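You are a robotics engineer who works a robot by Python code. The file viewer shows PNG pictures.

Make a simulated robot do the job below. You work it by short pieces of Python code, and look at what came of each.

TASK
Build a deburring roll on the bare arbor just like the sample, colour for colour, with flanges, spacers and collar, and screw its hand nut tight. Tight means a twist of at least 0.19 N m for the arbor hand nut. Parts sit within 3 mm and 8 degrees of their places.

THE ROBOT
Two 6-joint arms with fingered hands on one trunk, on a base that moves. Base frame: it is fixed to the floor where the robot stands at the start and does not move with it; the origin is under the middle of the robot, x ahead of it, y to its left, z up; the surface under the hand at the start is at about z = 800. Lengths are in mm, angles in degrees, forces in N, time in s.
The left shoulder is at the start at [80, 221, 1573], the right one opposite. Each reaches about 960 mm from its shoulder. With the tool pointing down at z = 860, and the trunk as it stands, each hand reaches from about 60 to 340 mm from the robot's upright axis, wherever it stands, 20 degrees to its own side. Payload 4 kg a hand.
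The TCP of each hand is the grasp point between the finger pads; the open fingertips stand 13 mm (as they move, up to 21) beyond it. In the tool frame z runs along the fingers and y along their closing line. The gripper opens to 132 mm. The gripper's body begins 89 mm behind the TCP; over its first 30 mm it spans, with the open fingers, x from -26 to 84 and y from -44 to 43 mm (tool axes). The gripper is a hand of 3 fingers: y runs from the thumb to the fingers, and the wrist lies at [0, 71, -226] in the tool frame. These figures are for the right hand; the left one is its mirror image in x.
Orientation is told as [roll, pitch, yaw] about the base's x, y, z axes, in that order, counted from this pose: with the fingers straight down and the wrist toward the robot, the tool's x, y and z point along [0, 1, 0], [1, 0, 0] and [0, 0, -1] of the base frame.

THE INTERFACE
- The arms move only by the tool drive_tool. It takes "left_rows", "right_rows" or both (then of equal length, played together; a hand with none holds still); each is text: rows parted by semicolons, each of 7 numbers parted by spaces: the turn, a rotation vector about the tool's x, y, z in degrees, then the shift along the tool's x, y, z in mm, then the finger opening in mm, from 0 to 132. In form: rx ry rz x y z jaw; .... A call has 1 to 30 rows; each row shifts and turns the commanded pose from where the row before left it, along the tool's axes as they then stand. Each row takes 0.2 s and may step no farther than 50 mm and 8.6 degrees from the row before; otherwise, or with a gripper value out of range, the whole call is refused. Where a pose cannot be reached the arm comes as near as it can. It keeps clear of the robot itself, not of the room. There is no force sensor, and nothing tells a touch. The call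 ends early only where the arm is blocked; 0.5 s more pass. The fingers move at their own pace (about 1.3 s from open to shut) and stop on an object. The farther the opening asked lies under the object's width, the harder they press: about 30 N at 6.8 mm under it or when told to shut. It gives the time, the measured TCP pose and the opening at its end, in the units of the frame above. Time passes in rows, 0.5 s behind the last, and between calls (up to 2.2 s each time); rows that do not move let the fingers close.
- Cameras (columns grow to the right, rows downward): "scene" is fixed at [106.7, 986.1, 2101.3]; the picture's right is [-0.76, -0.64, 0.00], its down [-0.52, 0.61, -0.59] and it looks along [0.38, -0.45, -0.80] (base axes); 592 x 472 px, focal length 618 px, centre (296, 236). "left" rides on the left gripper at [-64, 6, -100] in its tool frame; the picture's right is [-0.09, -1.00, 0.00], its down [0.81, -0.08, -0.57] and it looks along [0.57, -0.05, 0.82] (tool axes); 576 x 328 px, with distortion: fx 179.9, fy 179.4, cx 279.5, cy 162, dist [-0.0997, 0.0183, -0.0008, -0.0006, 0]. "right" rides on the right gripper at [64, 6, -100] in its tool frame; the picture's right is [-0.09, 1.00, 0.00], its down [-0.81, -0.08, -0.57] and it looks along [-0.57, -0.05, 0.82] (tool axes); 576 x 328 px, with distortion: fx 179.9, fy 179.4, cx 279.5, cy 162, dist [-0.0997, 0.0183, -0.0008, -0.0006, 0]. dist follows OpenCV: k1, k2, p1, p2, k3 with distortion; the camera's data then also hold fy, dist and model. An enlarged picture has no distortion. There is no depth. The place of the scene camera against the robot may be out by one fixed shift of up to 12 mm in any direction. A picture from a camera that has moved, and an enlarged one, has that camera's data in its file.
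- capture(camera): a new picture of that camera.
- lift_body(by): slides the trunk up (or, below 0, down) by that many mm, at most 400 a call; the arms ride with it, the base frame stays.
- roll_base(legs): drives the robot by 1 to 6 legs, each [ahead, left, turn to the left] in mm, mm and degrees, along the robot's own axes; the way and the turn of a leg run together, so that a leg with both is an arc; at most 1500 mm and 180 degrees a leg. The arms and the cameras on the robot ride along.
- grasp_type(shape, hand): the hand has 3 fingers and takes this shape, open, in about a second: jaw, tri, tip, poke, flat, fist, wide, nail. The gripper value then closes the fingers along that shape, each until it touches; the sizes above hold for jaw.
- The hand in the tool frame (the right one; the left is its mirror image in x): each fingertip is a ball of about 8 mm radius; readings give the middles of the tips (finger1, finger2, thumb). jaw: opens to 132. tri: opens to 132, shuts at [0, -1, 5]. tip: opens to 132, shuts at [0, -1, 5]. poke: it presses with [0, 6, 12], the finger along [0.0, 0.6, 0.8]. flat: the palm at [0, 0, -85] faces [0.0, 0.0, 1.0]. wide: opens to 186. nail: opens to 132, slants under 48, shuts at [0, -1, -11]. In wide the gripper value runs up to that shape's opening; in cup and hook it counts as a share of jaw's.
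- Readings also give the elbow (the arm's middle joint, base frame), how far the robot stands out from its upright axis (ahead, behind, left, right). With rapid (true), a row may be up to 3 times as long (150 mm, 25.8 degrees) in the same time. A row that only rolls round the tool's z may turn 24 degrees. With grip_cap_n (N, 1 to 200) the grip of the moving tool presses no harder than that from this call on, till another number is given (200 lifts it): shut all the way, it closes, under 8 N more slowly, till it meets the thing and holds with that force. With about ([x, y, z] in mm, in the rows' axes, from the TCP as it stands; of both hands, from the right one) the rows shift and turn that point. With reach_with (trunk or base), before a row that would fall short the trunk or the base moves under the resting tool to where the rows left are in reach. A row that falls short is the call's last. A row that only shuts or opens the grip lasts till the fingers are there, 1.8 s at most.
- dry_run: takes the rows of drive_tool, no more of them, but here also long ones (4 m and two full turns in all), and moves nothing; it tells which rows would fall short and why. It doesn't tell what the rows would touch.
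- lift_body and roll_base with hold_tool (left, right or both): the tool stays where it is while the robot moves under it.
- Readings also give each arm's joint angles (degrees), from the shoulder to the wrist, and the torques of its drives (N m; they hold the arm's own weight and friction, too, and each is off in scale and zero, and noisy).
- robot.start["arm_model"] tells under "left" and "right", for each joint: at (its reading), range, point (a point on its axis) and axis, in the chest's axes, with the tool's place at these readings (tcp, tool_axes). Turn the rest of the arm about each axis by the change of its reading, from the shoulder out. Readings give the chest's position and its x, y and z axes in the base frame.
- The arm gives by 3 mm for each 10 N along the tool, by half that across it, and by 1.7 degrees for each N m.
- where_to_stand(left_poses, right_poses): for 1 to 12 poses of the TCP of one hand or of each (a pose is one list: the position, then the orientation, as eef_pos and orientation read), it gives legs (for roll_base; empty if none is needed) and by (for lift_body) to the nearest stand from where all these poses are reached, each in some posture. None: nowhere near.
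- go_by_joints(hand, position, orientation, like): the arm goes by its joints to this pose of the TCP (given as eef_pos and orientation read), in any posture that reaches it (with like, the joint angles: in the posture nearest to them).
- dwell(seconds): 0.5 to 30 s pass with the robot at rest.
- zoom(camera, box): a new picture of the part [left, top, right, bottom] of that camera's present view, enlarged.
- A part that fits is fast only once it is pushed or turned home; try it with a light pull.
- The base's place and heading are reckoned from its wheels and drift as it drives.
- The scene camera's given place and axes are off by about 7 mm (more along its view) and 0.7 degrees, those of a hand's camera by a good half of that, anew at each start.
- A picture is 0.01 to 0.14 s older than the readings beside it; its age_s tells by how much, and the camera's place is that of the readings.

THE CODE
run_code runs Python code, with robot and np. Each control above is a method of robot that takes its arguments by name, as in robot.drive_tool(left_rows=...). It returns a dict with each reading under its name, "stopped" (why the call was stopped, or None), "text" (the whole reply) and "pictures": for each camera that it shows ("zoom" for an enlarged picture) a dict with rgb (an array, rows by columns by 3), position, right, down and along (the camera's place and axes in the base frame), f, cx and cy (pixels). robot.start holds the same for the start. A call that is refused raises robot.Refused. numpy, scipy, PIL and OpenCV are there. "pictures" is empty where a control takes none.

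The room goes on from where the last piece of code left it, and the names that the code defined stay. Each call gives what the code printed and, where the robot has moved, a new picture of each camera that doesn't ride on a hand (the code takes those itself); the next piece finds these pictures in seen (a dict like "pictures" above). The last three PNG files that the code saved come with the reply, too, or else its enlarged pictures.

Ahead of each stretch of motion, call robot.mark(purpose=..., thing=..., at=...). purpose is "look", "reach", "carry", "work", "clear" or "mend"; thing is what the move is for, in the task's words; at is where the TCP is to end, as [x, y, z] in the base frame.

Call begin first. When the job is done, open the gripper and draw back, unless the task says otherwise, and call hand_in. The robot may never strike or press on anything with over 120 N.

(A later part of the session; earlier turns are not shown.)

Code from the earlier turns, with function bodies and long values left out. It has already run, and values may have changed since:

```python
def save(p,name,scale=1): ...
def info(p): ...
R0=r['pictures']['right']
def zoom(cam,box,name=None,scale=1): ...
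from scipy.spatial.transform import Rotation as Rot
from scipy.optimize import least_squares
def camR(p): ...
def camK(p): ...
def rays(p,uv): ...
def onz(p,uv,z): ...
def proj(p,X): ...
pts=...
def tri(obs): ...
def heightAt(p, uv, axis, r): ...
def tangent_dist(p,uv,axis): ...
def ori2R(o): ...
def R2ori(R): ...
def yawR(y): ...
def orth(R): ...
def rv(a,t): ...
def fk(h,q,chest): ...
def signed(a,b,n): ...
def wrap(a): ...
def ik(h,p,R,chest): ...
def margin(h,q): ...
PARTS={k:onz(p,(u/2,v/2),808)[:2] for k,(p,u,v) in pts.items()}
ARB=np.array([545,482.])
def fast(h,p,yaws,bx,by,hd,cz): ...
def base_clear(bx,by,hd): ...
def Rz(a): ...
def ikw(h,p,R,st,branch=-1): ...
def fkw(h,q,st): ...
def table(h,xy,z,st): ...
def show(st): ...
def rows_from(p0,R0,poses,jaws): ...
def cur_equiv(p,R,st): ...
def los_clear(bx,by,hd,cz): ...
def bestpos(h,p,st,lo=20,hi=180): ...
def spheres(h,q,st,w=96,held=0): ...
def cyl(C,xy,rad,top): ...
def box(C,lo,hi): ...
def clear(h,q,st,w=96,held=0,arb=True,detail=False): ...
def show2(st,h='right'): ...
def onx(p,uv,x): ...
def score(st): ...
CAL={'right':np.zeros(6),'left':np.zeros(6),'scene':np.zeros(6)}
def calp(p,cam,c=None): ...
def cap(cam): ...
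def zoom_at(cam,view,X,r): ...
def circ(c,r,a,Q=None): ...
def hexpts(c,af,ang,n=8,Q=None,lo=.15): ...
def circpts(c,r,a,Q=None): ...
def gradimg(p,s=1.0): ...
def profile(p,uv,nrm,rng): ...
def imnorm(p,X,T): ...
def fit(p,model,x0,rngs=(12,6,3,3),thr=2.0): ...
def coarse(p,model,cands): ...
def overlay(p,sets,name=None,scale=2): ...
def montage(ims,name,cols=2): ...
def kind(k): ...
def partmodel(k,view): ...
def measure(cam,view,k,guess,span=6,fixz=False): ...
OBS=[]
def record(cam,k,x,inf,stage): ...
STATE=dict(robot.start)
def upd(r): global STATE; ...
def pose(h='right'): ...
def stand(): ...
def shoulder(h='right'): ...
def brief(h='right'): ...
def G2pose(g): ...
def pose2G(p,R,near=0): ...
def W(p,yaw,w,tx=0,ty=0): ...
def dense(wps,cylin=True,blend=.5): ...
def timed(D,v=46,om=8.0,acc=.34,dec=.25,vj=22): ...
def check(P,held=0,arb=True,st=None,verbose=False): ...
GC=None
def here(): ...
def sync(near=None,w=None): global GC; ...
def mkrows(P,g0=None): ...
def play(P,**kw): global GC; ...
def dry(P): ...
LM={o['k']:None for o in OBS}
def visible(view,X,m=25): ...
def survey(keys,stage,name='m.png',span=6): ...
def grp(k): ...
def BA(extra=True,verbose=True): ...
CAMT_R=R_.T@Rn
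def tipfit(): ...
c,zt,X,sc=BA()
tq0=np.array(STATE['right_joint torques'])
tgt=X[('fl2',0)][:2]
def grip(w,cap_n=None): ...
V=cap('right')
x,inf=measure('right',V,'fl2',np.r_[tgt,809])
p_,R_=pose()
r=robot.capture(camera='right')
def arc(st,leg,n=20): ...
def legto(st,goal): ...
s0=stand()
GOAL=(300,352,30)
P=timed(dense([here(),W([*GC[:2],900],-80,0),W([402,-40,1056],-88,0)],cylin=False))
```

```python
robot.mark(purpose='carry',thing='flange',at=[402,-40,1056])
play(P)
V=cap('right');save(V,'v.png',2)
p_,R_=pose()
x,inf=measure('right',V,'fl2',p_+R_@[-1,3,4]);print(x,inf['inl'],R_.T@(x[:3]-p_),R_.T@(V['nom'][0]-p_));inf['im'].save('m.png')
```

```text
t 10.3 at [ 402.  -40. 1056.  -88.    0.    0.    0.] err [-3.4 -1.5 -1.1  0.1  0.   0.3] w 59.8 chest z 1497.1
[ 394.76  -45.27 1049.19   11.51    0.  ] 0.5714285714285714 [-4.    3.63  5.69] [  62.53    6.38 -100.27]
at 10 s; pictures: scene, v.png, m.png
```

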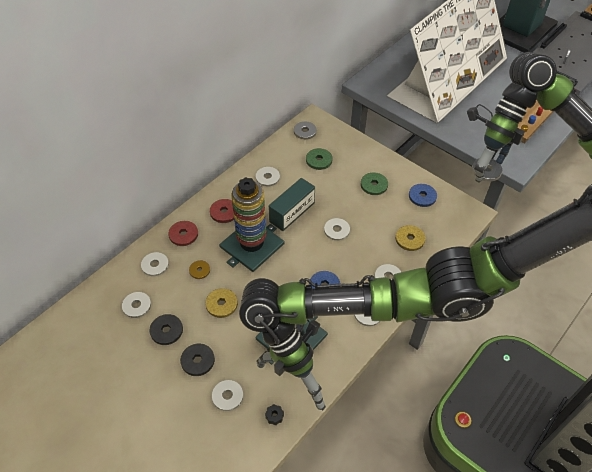

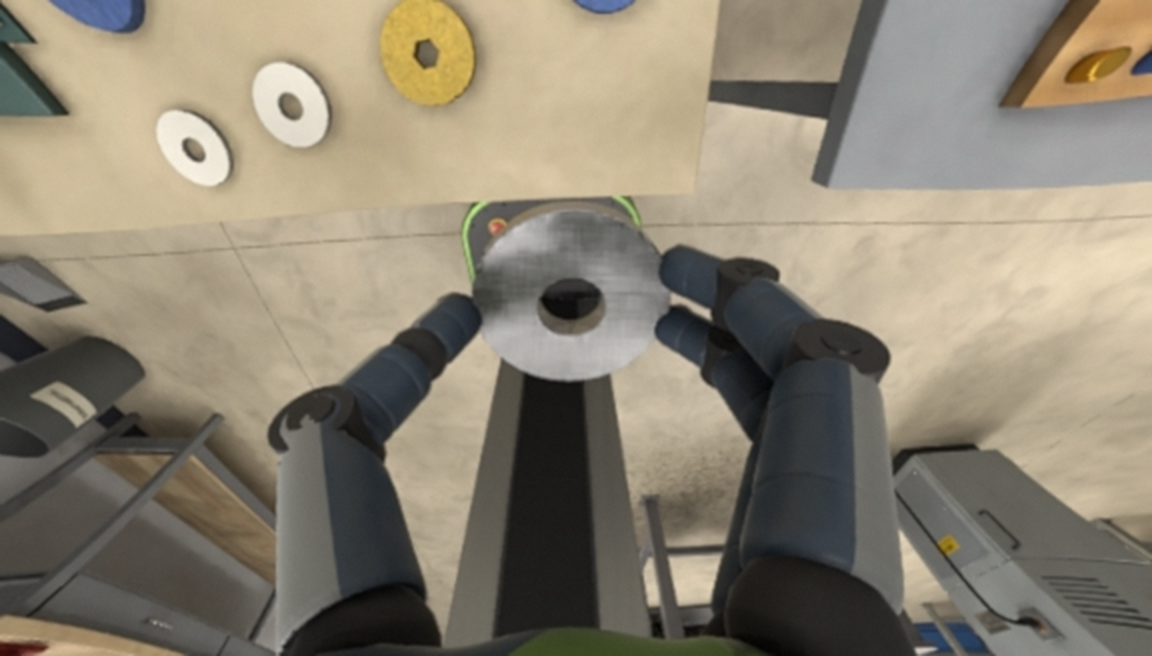

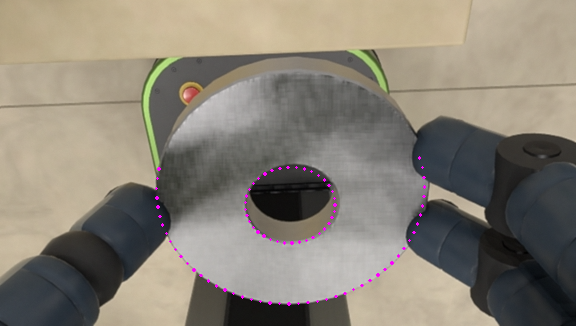

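```python
print(STATE['right_fingertips'],STATE['right_joint torques'])
zoom('scene',[462,148,512,192],'z.png',2)
a=zoom('right',[310,105,406,190]);b=zoom('right',[190,130,286,200]);montage([overlay(a,[]),overlay(b,[])],'m.png',1)
```

```text
[[12.3, 38.6, 4.4], [-11.9, 38.9, 4.4], [-0.1, -36.8, 4.4]] [0.14, 8.52, -0.81, 6.11, 0.06, 0.29, 0.21]
at 10 s; pictures: z.png, m.png
```

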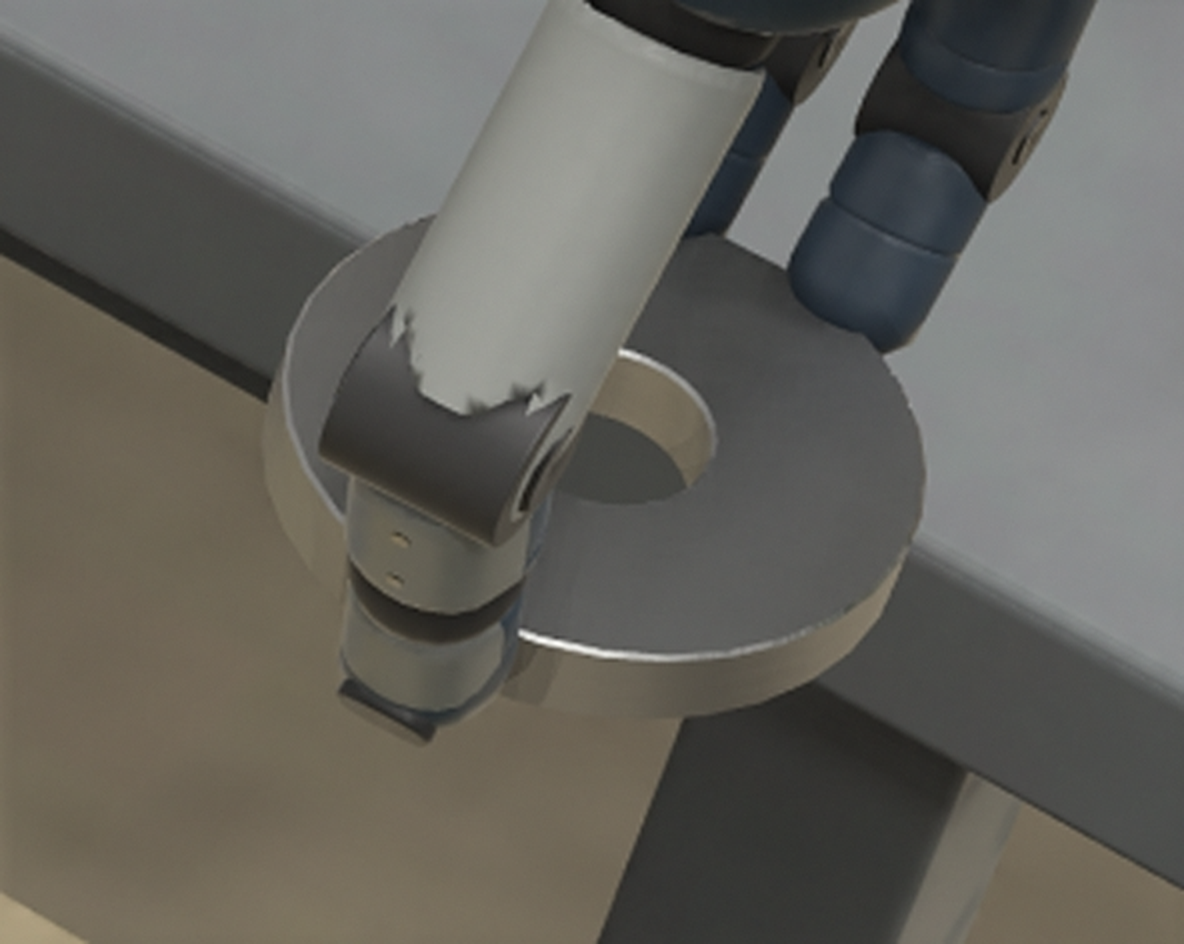

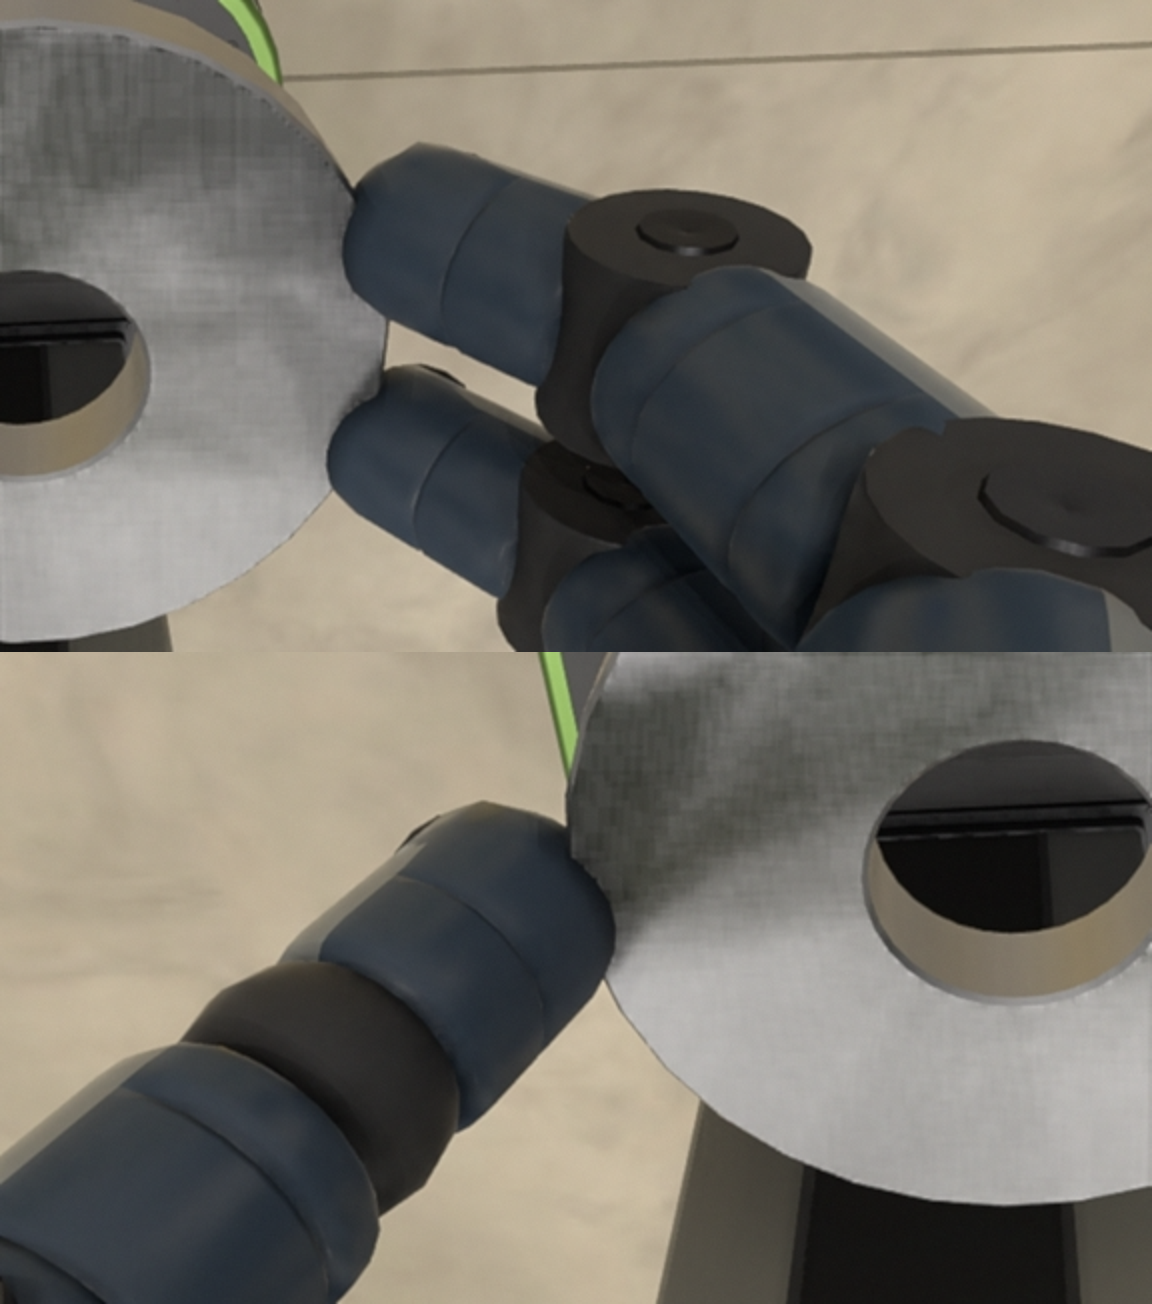

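```python
MP=np.array([64.,6.,-100.]);MR=orth(np.array([[-0.09,1.0,0.0],[-0.81,-0.08,-0.57],[-0.57,-0.05,0.82]]).T)
print(Rot.from_matrix(MR.T@CAMT_R).as_rotvec(degrees=True),Rot.from_matrix(MR.T@ori2R(robot.start['right_orientation']).T@camR(R0)).as_rotvec(degrees=True))
MR=MR@Rot.from_rotvec((Rot.from_matrix(MR.T@CAMT_R).as_rotvec()+Rot.from_matrix(MR.T@ori2R(robot.start['right_orientation']).T@camR(R0)).as_rotvec())/2).as_matrix()
def toolpose(view):
    pn,Rn=view['nom'];R=Rn@MR.T;return pn-R@MP,R
def inhand(k,view=None,guess=(0,2,4),ang=None,show=None,span=4):
    view=view or cap('right');tp,tR=toolpose(view);R,typ,hs=kind(k);hs={'c':hs if k=='collar' else 11.8,'h':19.9}[typ]
    p=zoom_at('right',view,tp+tR@np.array(guess,float),R+4);Fl=tR@np.diag([1,-1,-1.])
    a=np.radians(np.r_[np.arange(-55,56,4),np.arange(125,236,4)]);na=len(a)
    def m(x):  # tool-frame centre, tilt x,y, hole size, angle
        Q=Fl@Rot.from_rotvec([x[3],x[4],0],degrees=True).as_matrix();c=tp+tR@x[:3]
        P,T=circpts(c,R-.4,a,Q)
        P2,T2=(circpts(c,x[5],np.linspace(0,2*np.pi,48,endpoint=False),Q) if typ=='c' else hexpts(c,x[5],x[6],8,Q))
        return np.r_[P,P2],np.r_[T,T2]
    g=np.arange(-span,span+.01,.5);x=np.r_[guess,0,0,hs,0]
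    if typ=='h':
        x=coarse(p,lambda x:tuple(v[:na] for v in m(x)),[[guess[0]+i,guess[1]+j,guess[2],0,0,hs,0] for i in g for j in g])
        x=coarse(p,lambda x:tuple(v[na:] for v in m(x)),[[x[0]+i,x[1]+j,x[2],0,0,hs,t] for i in (-1,-.5,0,.5,1) for j in (-1,-.5,0,.5,1) for t in range(0,60,3)])
    else: x=coarse(p,m,[[guess[0]+i,guess[1]+j,guess[2],0,0,hs,0] for i in g for j in g])
    x,inf=fit(p,m,x,(5,3,2,2));inf['p']=p;inf['im']=overlay(p,[(inf['uv'],'magenta')],scale=2 if show else 1)
    if show: inf['im'].save(show)
    Q=Fl@Rot.from_rotvec([x[3],x[4],0],degrees=True).as_matrix()
    inf['c']=tp+tR@x[:3];inf['n']=Q[:,2];v=Q@[np.cos(np.radians(x[6])),np.sin(np.radians(x[6])),0];inf['ang']=np.degrees(np.arctan2(v[1],v[0]))%60;inf['tp']=tp;inf['tR']=tR
    return x,inf
o=OBS[-1];print('on table before closing',MP+MR@(CAL['right'][:3]+Rot.from_rotvec(CAL['right'][3:],degrees=True).as_matrix()@o['c']*.985))
x,inf=inhand('fl2',show='m.png');print(x,inf['med'],inf['inl'],inf['tp'])
```

```text
[-0.13 -0.14 -0.13] [-0.23 -0.22 -0.05]
on table before closing [-0.02  0.99  3.27]
[-0.98  4.11  3.66  1.21  0.03 11.84  0.  ] 0.25817123267601183 0.875 [ 397.26  -41.78 1055.1 ]
at 10 s; pictures: m.png
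```

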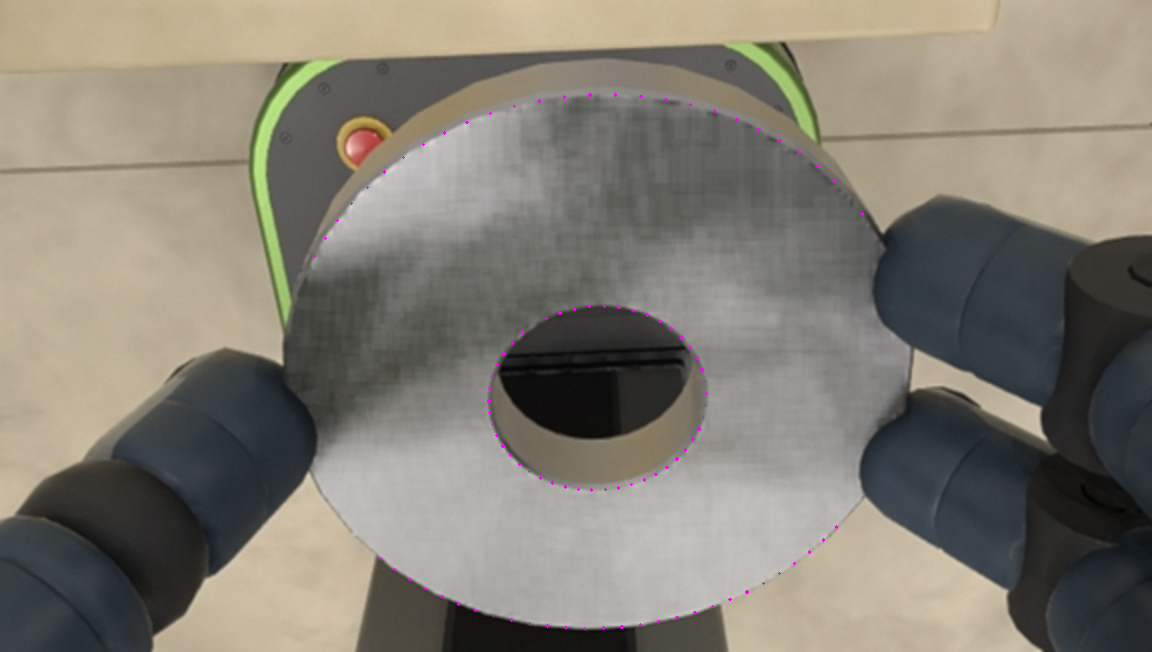

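```python
ZTOP=810;LM['w7']=onz(V,(145,53),810);LM['w6']=onz(V,(97,74),810)
V=survey(['yel2','w7','w6'],0)
s0=stand();l1=[60,220,10];l2=legto(arc(s0,l1)[-1],GOAL)
robot.mark(purpose='carry',thing='flange',at=[664,516,1055])
r=upd(robot.roll_base(legs=[l1,l2]));print(r['text'])
sync(-58)
V=cap('right');save(V,'v.png',2)
```

```text
yel2 [493.99  60.19 810.19  19.78  34.29] 0.15 0.96 
w7 [469.49 193.39 806.68  11.39   0.  ] 0.11 1.0 
w6 [446.14 310.21 806.59  11.37   0.  ] 0.15 1.0 
t: 14.1
left_eef_pos: [372.1, 1089.6, 910.4]
left_orientation: [-0.1, -0.2, 30.3]
left_gripper_width: 131.9
left_shape: jaw
left_fingertips: [[-12.3, 73.4, 5.1], [11.6, 73.5, 5.0], [-0.4, -74.7, 3.3]]
left_joint angles: [40.9, 32.0, 0.0, 53.9, -27.7, -115.4, -46.3]
left_joint torques: [-0.76, 18.48, -1.01, 6.38, -0.3, -0.1, -0.07]
left_elbow: [325.0, 804.3, 1200.4]
right_eef_pos: [654.5, 517.8, 1056.1]
right_orientation: [0.4, 0.0, -57.8]
right_gripper_width: 59.8
right_shape: jaw
right_fingertips: [[12.3, 38.6, 4.4], [-11.9, 38.9, 4.4], [-0.1, -36.8, 4.4]]
right_joint angles: [-18.6, -1.5, 0.0, 125.5, 39.7, -105.6, 124.1]
right_joint torques: [-0.22, 8.73, -0.76, 5.85, 0.09, 0.31, 0.11]
right_elbow: [490.6, 226.0, 1118.8]
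trunk travel left (down, up): [-750.0, 90.0]
robot x, y, heading: [292.7, 353.4, 30.3]
stands out: [578.0, 290.0, 650.0, 311.0]
chest position: [291.5, 357.0, 1496.0]
chest axes: [[0.8629, 0.5054, 0.0], [-0.5054, 0.8629, -0.0005], [-0.0002, 0.0005, 1.0]]
at 14 s; pictures: scene, m.png, v.png
```

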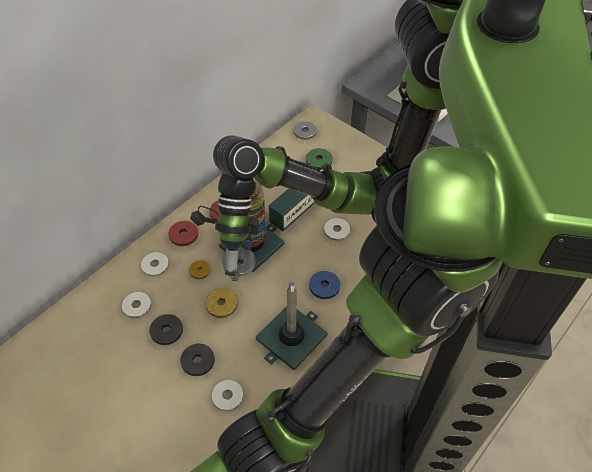

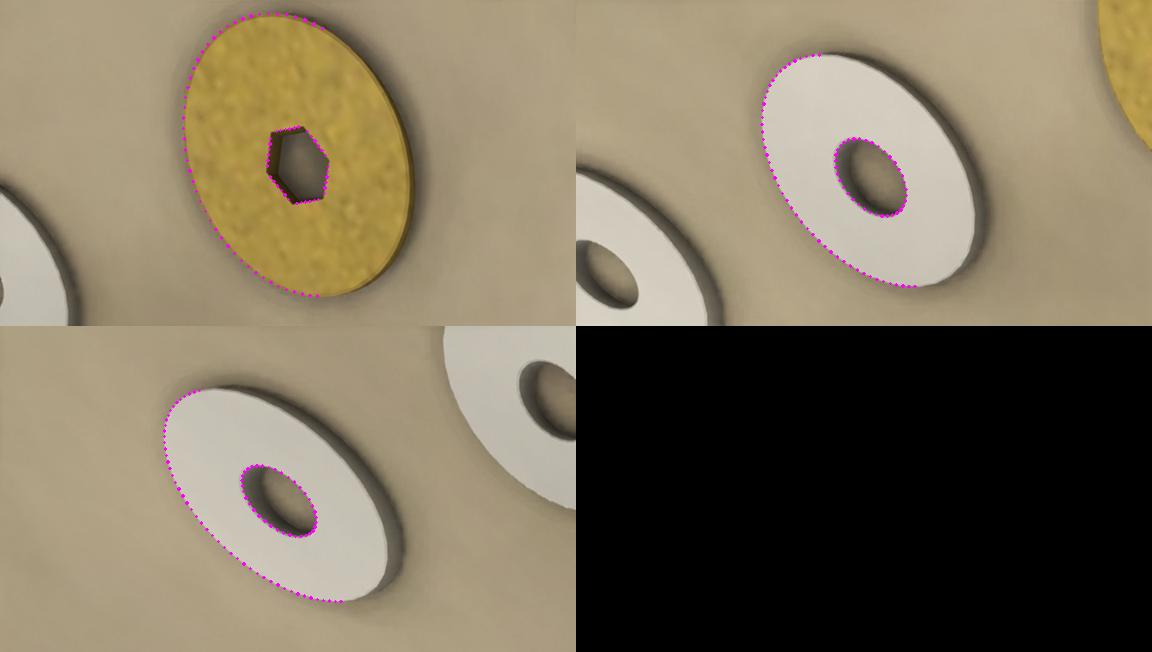

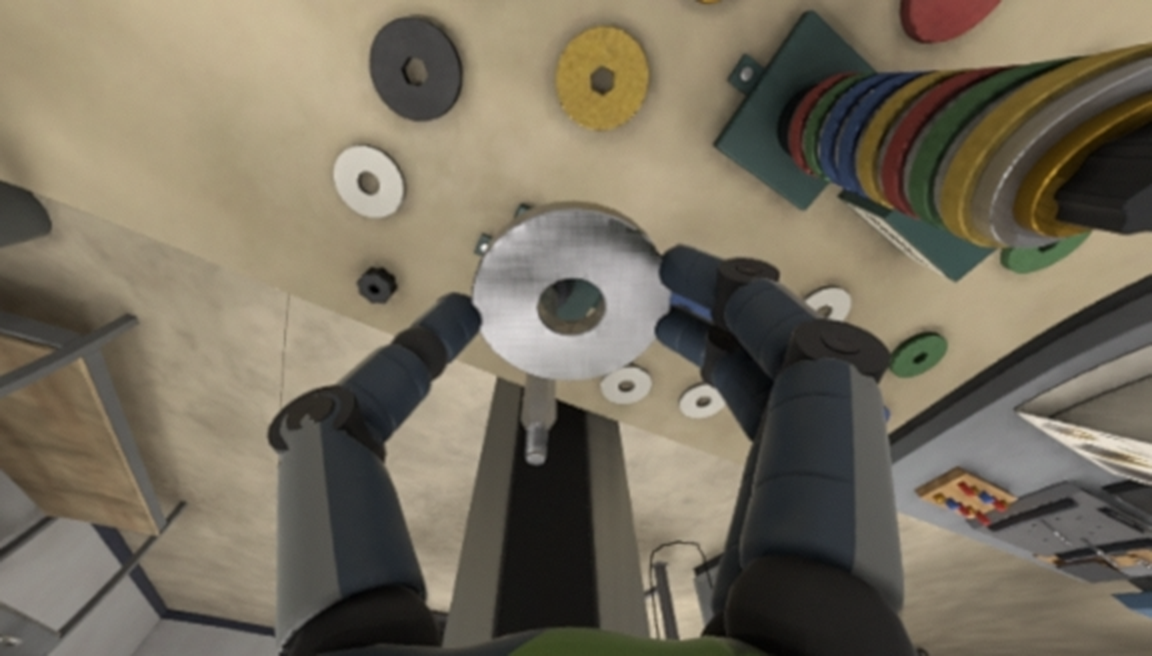

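```python
ZA1=calp(robot.zoom(camera='right',box=[222,182,318,237])['pictures']['zoom'],'right');save(ZA1,'z1.png',2)
ZA2=zoom('scene',[243,274,341,352],'z2.png',2)
ZA3=zoom('scene',[272,276,312,308],'z3.png',2)
```

```text
at 14 s; pictures: z1.png, z2.png, z3.png
```

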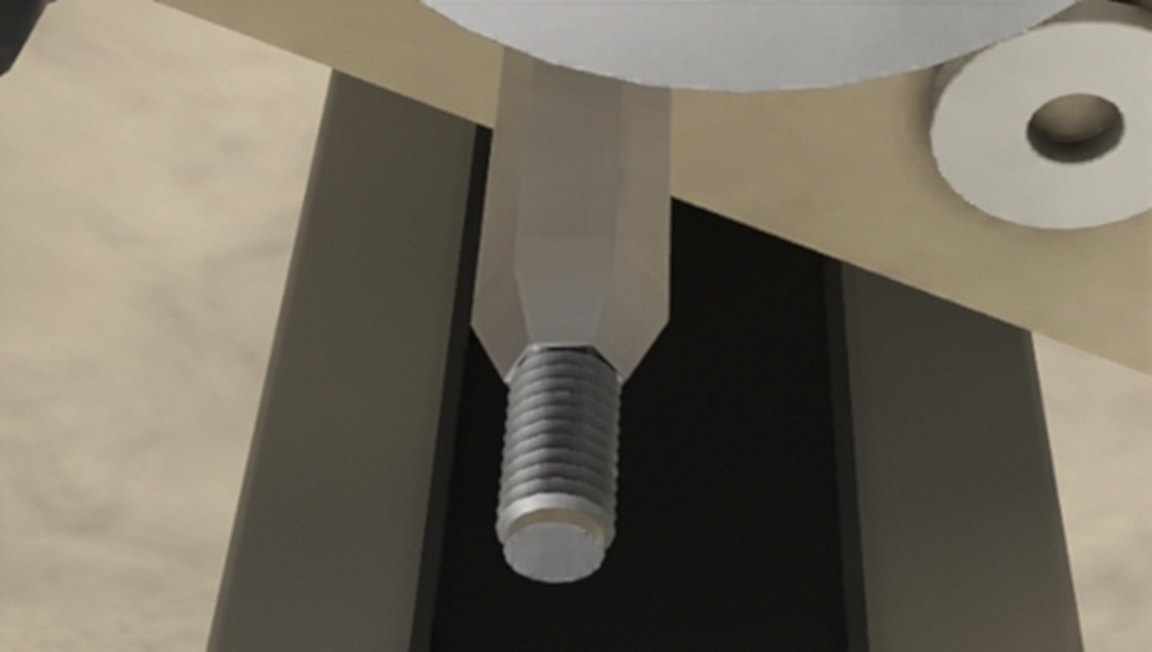

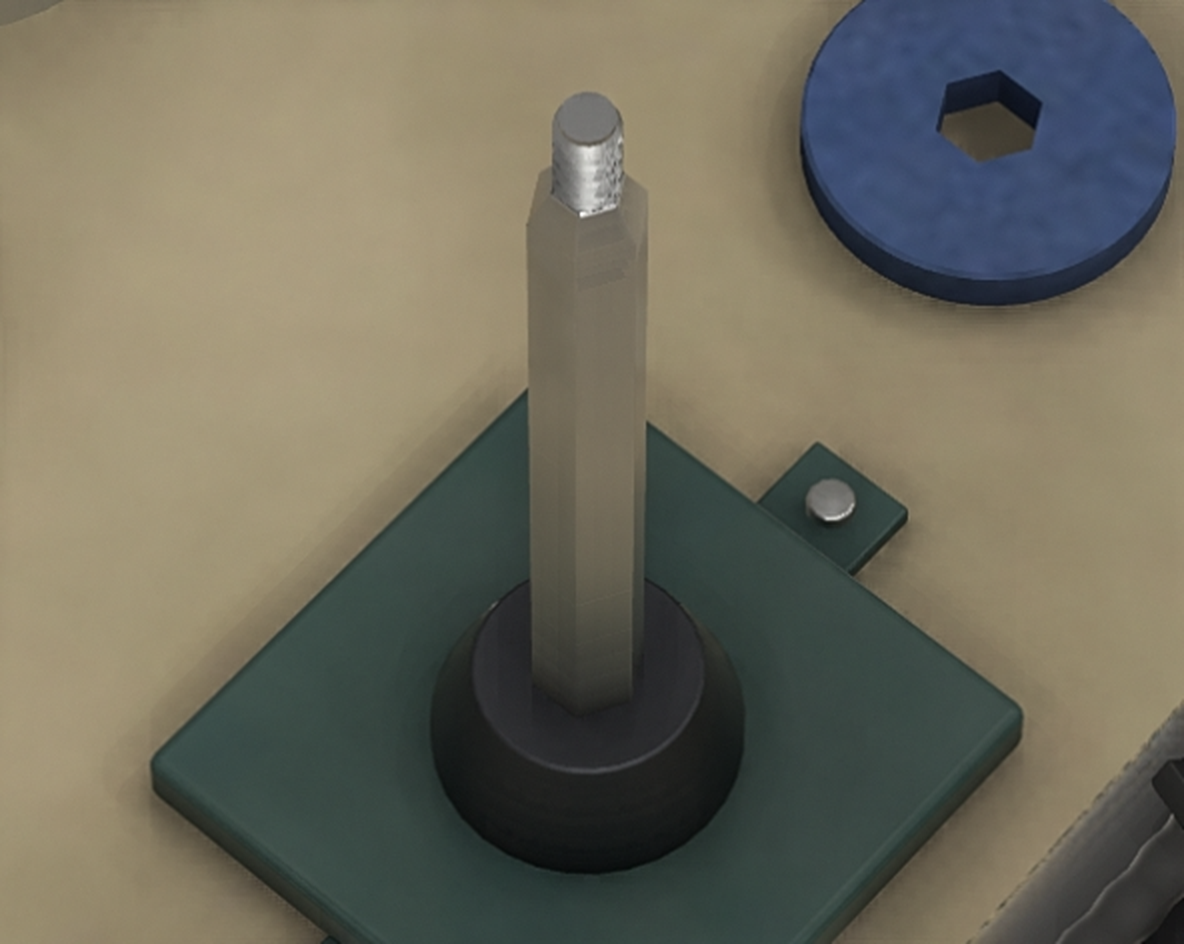

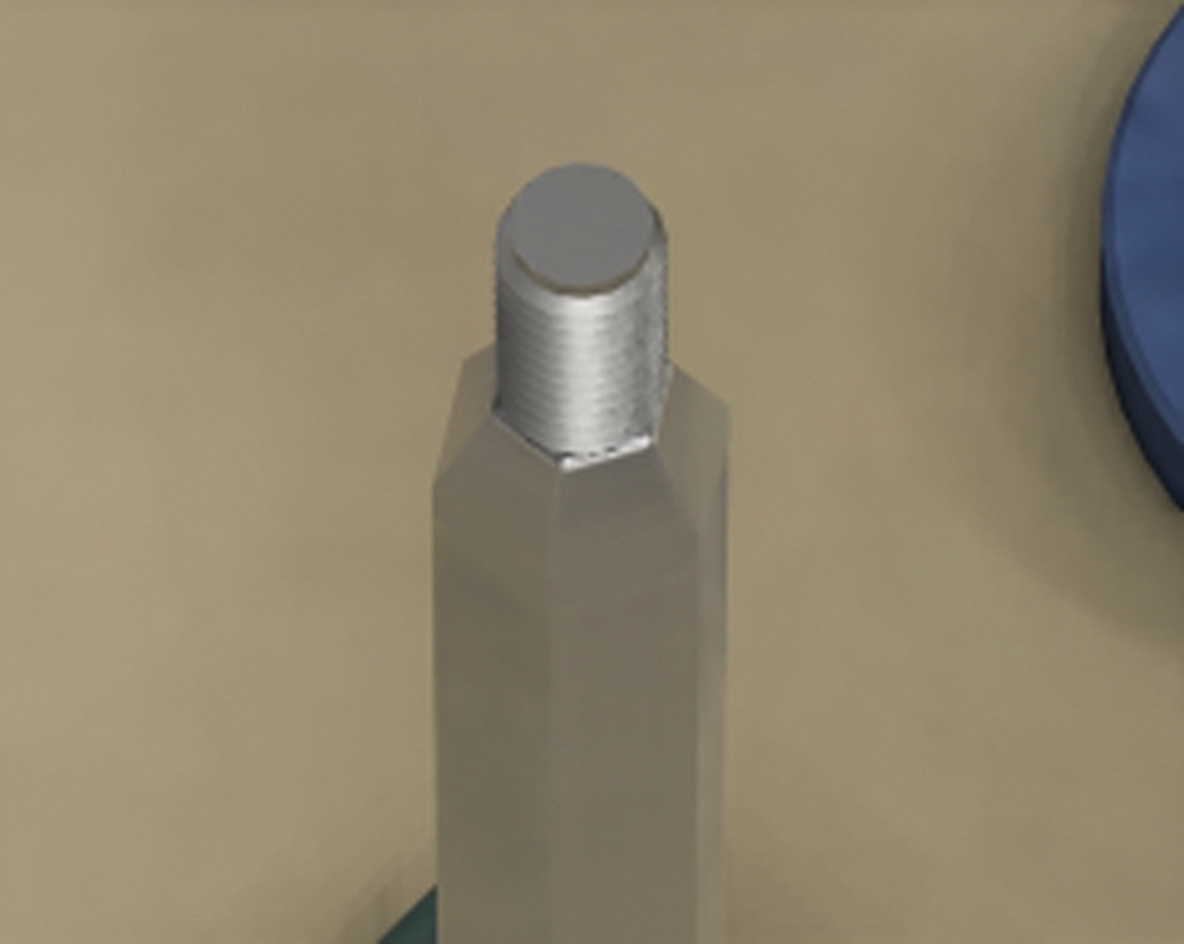

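```python
for k,uv in {'blk2':(208,35),'yel1':(301,40),'w3':(184,91),'w6':(313,192.5),'w7':(351,201),'gr2':(460,178)}.items(): LM[k]=onz(V,uv,810);print(k,LM[k])
V=survey(['blk2','yel1','w3','w6','w7','gr2'],1,span=5)
# scene camera measurements of all free parts
SV=cap('scene');SOBS={};ims=[]
PARTS['bl2']=onz(SV,(324.5,283.5),810)[:2]
for k in ['red1','w1','w2','collar','yel1','blk1','blk2','w3','bl2','w5','fl1','gr1']:
    x,inf=measure('scene',SV,k,np.r_[PARTS[k],808],4,fixz=True);print(k,x,round(inf['med'],2),round(inf['inl'],2));ims.append(inf['im'].resize((296,236)))
    if inf['inl']>.7: SOBS[k]=(rays(inf['p'],proj(inf['p'],x[:3]))[0],x[4])
montage(ims,'s.png',4)
```

```text
blk2 [671.39 657.99 810.  ]
yel1 [731.62 518.16 810.  ]
w3 [562.87 674.91 810.  ]
w6 [450.97 315.67 810.  ]
w7 [470.72 200.47 810.  ]
gr2 [676.41 -28.69 810.  ]
blk2 [669.34 659.64 808.14  19.85  41.32] 0.13 0.98 
yel1 [731.33 517.54 809.58  19.72  33.3 ] 0.16 0.98 
w3 [559.5  676.43 804.44  11.42   0.  ] 0.14 1.0 
w6 [444.91 309.92 804.23  11.38   0.  ] 0.11 1.0 
w7 [468.19 193.22 804.37  11.32   0.  ] 0.08 0.89 
gr2 [673.46 -46.01 801.91  19.87 -21.03] 0.17 0.94 
red1 [957.28 435.76 808.    19.89  45.72] 0.33 1.0
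w1 [940.27 550.74 808.    11.44   0.  ] 0.12 1.0
w2 [885.73 659.13 808.    11.43   0.  ] 0.08 1.0
collar [841.84 489.68 808.     6.63   0.  ] 0.26 1.0
yel1 [733.51 522.16 808.    19.89  33.15] 0.2 0.93
blk1 [782.68 657.72 808.    19.93  55.3 ] 0.22 0.98
blk2 [671.36 664.29 808.    19.94  41.45] 0.18 0.98
w3 [559.29 682.18 808.    11.47   0.  ] 0.17 1.0
bl2 [574.7  321.02 808.    19.78  -2.92] 0.37 1.0
w5 [656.29 166.66 808.    11.39   0.  ] 0.19 0.99
fl1 [957.37 -64.99 808.    11.3    0.  ] 0.24 0.99
gr1 [852.53  -1.73 808.    19.77  34.6 ] 0.53 0.98
at 14 s; pictures: m.png, s.png
```

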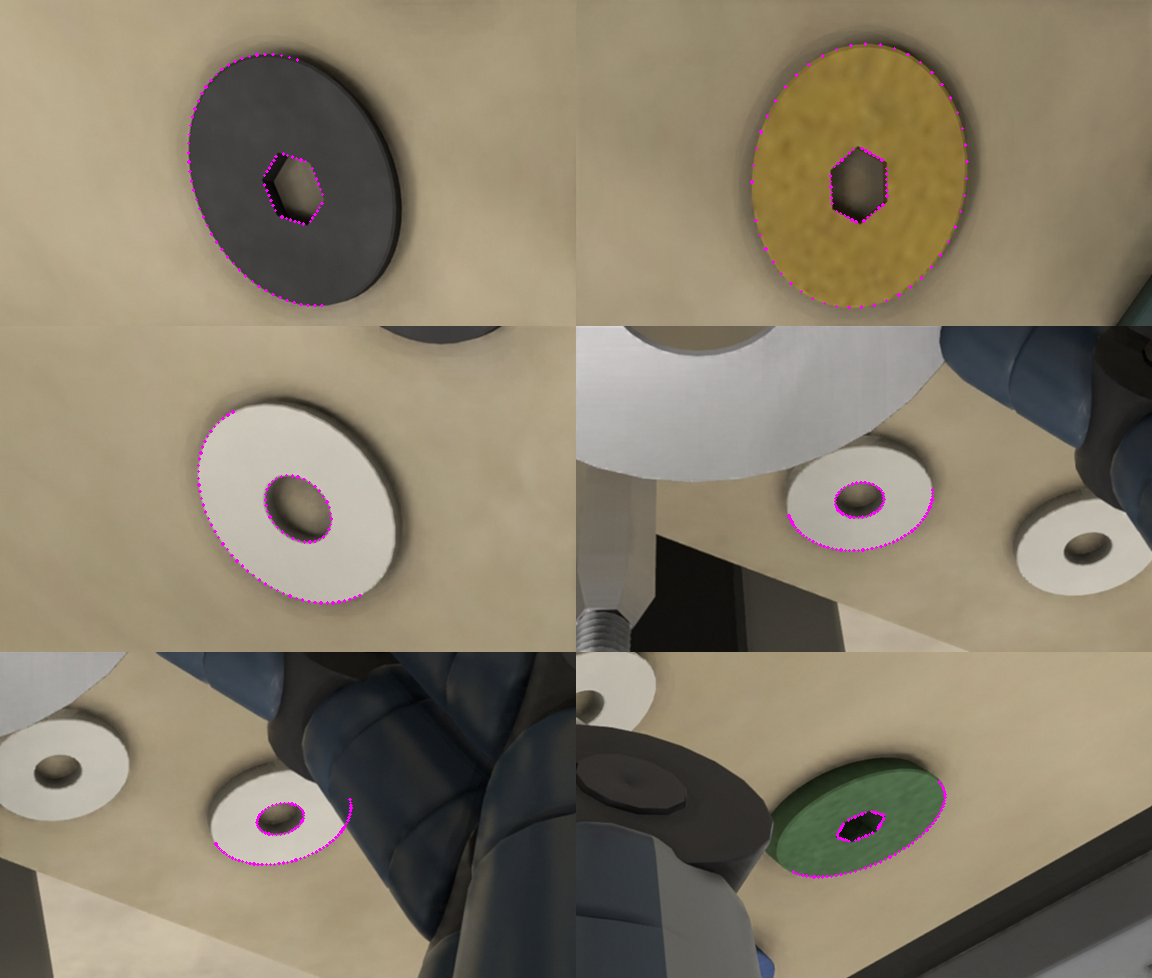

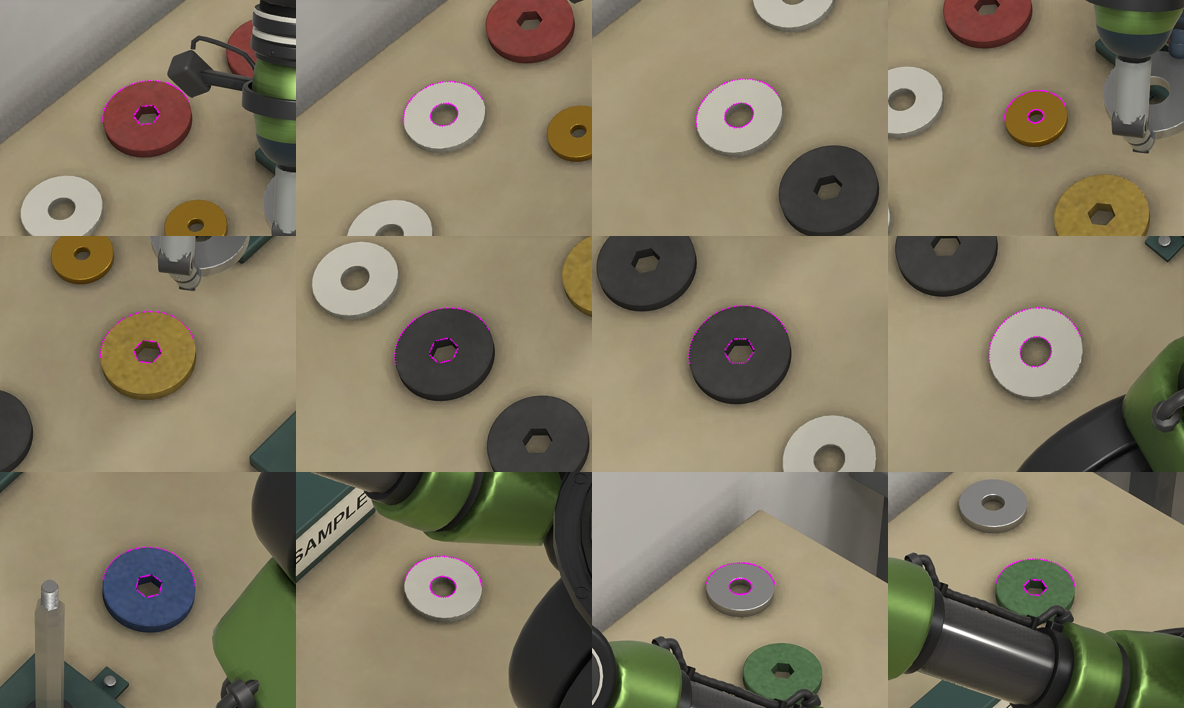

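```python
def camray(p,X):
    u=camR(p).T@(np.asarray(X)-p['position']);return u/np.linalg.norm(u)
SP,SR=SV['nom']
RAYS=[dict(cam='scene',k=k,stage=1,pn=SP,Rn=SR,u=SR.T@v[0]) for k,v in SOBS.items()]
for k in ['red2','w4','gr2','bl1','yel2']:
    p,u,v=pts[k];RAYS.append(dict(cam='scene',k=k,stage=1,pn=SP,Rn=SR,u=SR.T@rays(p,(u/2,v/2))[0]))
def studfit(p,uv,z):
    X=onz(p,uv,z);m=lambda x:circpts(np.r_[x[:2],z],x[2],np.linspace(0,2*np.pi,40,endpoint=False))
    x,inf=fit(p,m,[X[0],X[1],4.8],(4,3,2),thr=1.0);return np.r_[x[:2],z],x[2],inf
ZA3=calp(ZA3,'scene');ZA2=calp(ZA2,'scene');ims=[]
for p,uv,cam in ((ZA1,(277,276),'right'),(ZA3,(290.5,113),'scene')):
    X,r_,inf=studfit(p,uv,1030);print(cam,X,r_,inf['inl']);ims.append(overlay(p,[(inf['uv'],'magenta')],scale=1))
    RAYS.append(dict(cam=cam,k='stud',stage=1,pn=p['nom'][0],Rn=p['nom'][1],u=camray(p,X)))
montage(ims,'m.png')
def BA2(verbose=True):
    O=OBS+RAYS;keys=sorted({o['k'] for o in O});ix={k:i for i,k in enumerate(keys)};X0=np.zeros((len(keys),3))
    for o in O:
        if 'c' in o: X0[ix[o['k']]]=o['pn']+o['Rn']@o['c']
        elif not X0[ix[o['k']]].any():
            d=o['Rn']@o['u'];X0[ix[o['k']]]=o['pn']+d*((1030 if o['k']=='stud' else 810)-o['pn'][2])/d[2]
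    views=sorted({tuple(np.round(o['pn'],1)) for o in O if o['cam']=='right'});iv={k:i for i,k in enumerate(views)};nv=len(views)
    I=np.array([ix[o['k']] for o in O]);J=np.array([iv.get(tuple(np.round(o['pn'],1)),nv) for o in O]);isS=np.array([o['cam']=='scene' for o in O]);st0=np.array([o['stage']==0 for o in O])
    PN=np.array([o['pn'] for o in O]);RN=np.array([o['Rn'] for o in O]);hasd=np.array(['c' in o for o in O]);U=np.array([o['c']/np.linalg.norm(o['c']) if 'c' in o else o['u'] for o in O]);DD=np.array([np.linalg.norm(o['c']) if 'c' in o else 1 for o in O]);GR=np.array([grp(o['k']) for o in O])
    flat=np.array([k!='stud' and k!='nut' for k in keys]);KG=np.array([grp(k) for k in keys]);n0=25
    def f(x):
        c=x[:6];cs=x[6:12];sc=x[12:16];zt=x[16];dr=x[17:20];dz=np.r_[x[20:23],0];sl=x[23:25];X=x[n0:n0+X0.size].reshape(-1,3);N=np.r_[x[n0+X0.size:].reshape(-1,6),np.zeros((1,6))]
        r=[c[:3]/2.5,c[3:]/.3,cs[:3]/6,cs[3:]/.5,sc/.012,dr/[5,5,.5],(dz[:3]-[0,0,-2])/[.5,1.5,1],sl/.0015,N[:,:3].ravel()/.45,N[:,3:].ravel()/.1]
        C=np.where(isS[:,None],cs,c);XX=X[I].copy();XX[st0]=(XX[st0]-[500,200,0])@Rz(dr[2]).T+[500+dr[0],200+dr[1],0]
        Rc=Rot.from_rotvec(N[J,3:],degrees=True).as_matrix()@RN@Rot.from_rotvec(C[:,3:],degrees=True).as_matrix()
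        pc=np.einsum('nji,nj->ni',Rc,XX-PN-N[J,:3]-np.einsum('nij,nj->ni',RN,C[:,:3]));d=(pc*U).sum(1)
        r.append((pc-U*d[:,None])/np.where(isS,.35,.1+d*.0008)[:,None]);r.append(((d-DD*(1+sc[GR]))/(DD*.006))[hasd])
        r.append(((X[:,2]-zt-dz[KG]-(X[:,:2]-[600,300])@sl)/.15)[flat])
        return np.concatenate([np.ravel(a) for a in r])
    x0=np.zeros(n0);x0[16]=810
    s=least_squares(f,np.r_[x0,X0.ravel(),np.zeros(nv*6)],loss='soft_l1');x=s.x;sd=np.sqrt(np.diag(np.linalg.inv(s.jac.T@s.jac)))
    X={k:x[n0+3*i:n0+3+3*i] for k,i in ix.items()}
    if verbose: print('cal',x[:6],'sd',sd[:6],'\nscene',x[6:12],'scale%',x[12:16]*100,'ztop %.2f+-%.2f'%(x[16],sd[16]),'dz',x[20:23],'slope',x[23:25]*1000,'drift',x[17:20],'cost %.1f n %d'%(s.cost,len(O)),'\nstud',X['stud'],sd[n0+3*ix['stud']:][:3])
    return x,X
xb,XB=BA2()
for k,v in XB.items(): print(k,v)
```

```text
right [ 543.58  476.61 1030.  ] 5.061094220073165 0.85
scene [ 546.16  478.83 1030.  ] 4.975654406764304 0.85
cal [-0.43 -1.08 -3.25 -0.16 -0.14 -0.26] sd [0.8  2.2  3.16 0.17 0.17 0.22] 
scene [-3.19  6.48  5.95  0.38  0.23 -0.16] scale% [-1.37 -0.25  0.   -1.03] ztop 813.50+-3.93 dz [-0.79 -4.17 -2.  ] slope [-0.44 -0.12] drift [-0.04  0.67  0.13] cost 22.8 n 41 
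stud [ 544.58  477.34 1033.74] [1.42 1.14 3.82]
bl1 [549.76 -83.3  813.54]
bl2 [573.44 318.11 813.51]
blk1 [778.82 653.2  813.38]
blk2 [668.39 659.69 813.42]
collar [839.37 485.25 811.37]
fl1 [956.13 -68.99 812.59]
fl2 [441.89 -43.01 812.8 ]
gr1 [851.36  -4.94 813.42]
gr2 [675.57 -30.83 813.53]
red1 [953.16 432.26 813.33]
red2 [925.67 309.21 813.36]
stud [ 544.58  477.34 1033.74]
w1 [938.39 545.32 809.15]
w2 [883.57 653.47 809.16]
w3 [558.76 676.45 809.28]
w4 [920.49 139.11 809.21]
w5 [656.81 161.21 809.32]
w6 [445.87 311.01 809.41]
w7 [469.3  194.42 809.39]
yel1 [730.48 518.58 813.43]
yel2 [493.99  61.25 813.63]
at 14 s; pictures: m.png
```

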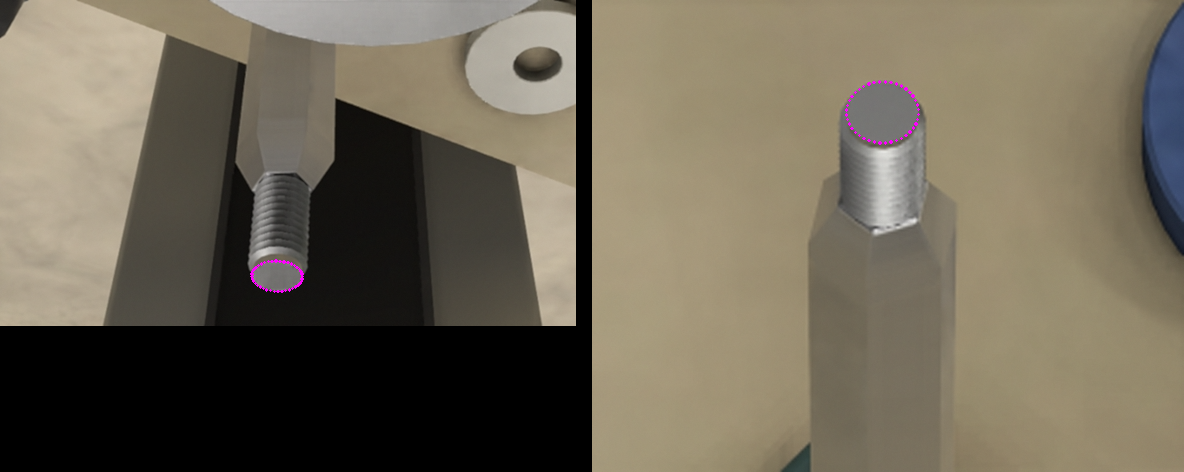

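```python
def thick(cam,view,k,ztop):
    x,inf=measure(cam,view,k,np.r_[XB[k][:2],ztop],5,fixz=True);p=inf['p'];v=p['position']-x[:3];a0=np.arctan2(v[1],v[0]);R=kind(k)[0]
    out=[]
    for t in np.arange(-1,15,.25):
        uv,n=imnorm(p,*circpts(x[:3]-[0,0,t],R,a0+np.linspace(-.5,.5,21)));s,G=profile(p,uv,n,0);out.append(G.mean())
    out=np.array(out);T=np.arange(-1,15,.25);pk=[(float(T[i]),round(float(out[i]),1)) for i in range(1,len(T)-1) if out[i]>out[i-1] and out[i]>=out[i+1] and out[i]>1.5]
    print(k,pk)
for k,z in (('red1',812),('bl2',812),('w1',808),('w5',808),('fl1',810),('collar',808)): thick('scene',SV,k,z-4)
# arbor hexagon from hand-picked corners
def arbfit():
    c=xb[:6];cs=xb[6:12]
    def recal(p,cam,c):
        q={k:v for k,v in p.items()};q['position'],R=p['nom'];q['right'],q['down'],q['along']=R.T;return calp(q,cam,c)
    A1=recal(ZA1,'right',c);A3=recal(ZA3,'scene',cs)
    def f(x):
        cx,cy,ang,R2,z2,R1,z1=x;r=[]
        V2=circ([cx,cy,z2],R2,np.radians(ang+60*np.arange(6)));V1=circ([cx,cy,z1],R1,np.radians(ang+60*np.arange(6)))
        for p,Vv,L in ((A1,V2,[(471,322),(668,320)]),(A1,V1,[(505,381),(528,345),(596,345),(625,382)]),(A3,V2,[(433,487),(697,530),(729,405),(462,358)]),(A3,V1,[(493,412),(563,468),(655,443)])):
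            uv=proj(p,Vv)
            for q in np.array(L)/2: d=uv-q;r+=list(d[np.argmin(np.linalg.norm(d,axis=1))])
        return np.array(r)
    s=least_squares(f,[*XB['stud'][:2],0,10.5,1003,6.5,1012],loss='soft_l1');print(s.x,np.abs(s.fun).max())
arbfit()
```

```text
red1 [(1.0, 17.2), (8.25, 2.5), (11.0, 26.9)]
bl2 [(1.0, 18.8), (11.0, 29.1)]
w1 [(0.5, 29.8), (4.0, 3.0), (7.0, 4.0), (11.5, 5.2)]
w5 [(0.0, 36.3), (4.25, 3.4), (11.0, 7.6)]
fl1 [(0.25, 33.6), (4.0, 3.8), (6.5, 4.0), (9.25, 15.5), (12.25, 6.8)]
collar [(0.5, 29.9), (7.25, 29.4), (11.25, 4.3)]
[ 544.79  477.09   -1.09   10.9  1004.62    6.61 1012.16] 3.2666759845054685
at 14 s; pictures: 107_zoom.png, 108_zoom.png, 109_zoom.png
```

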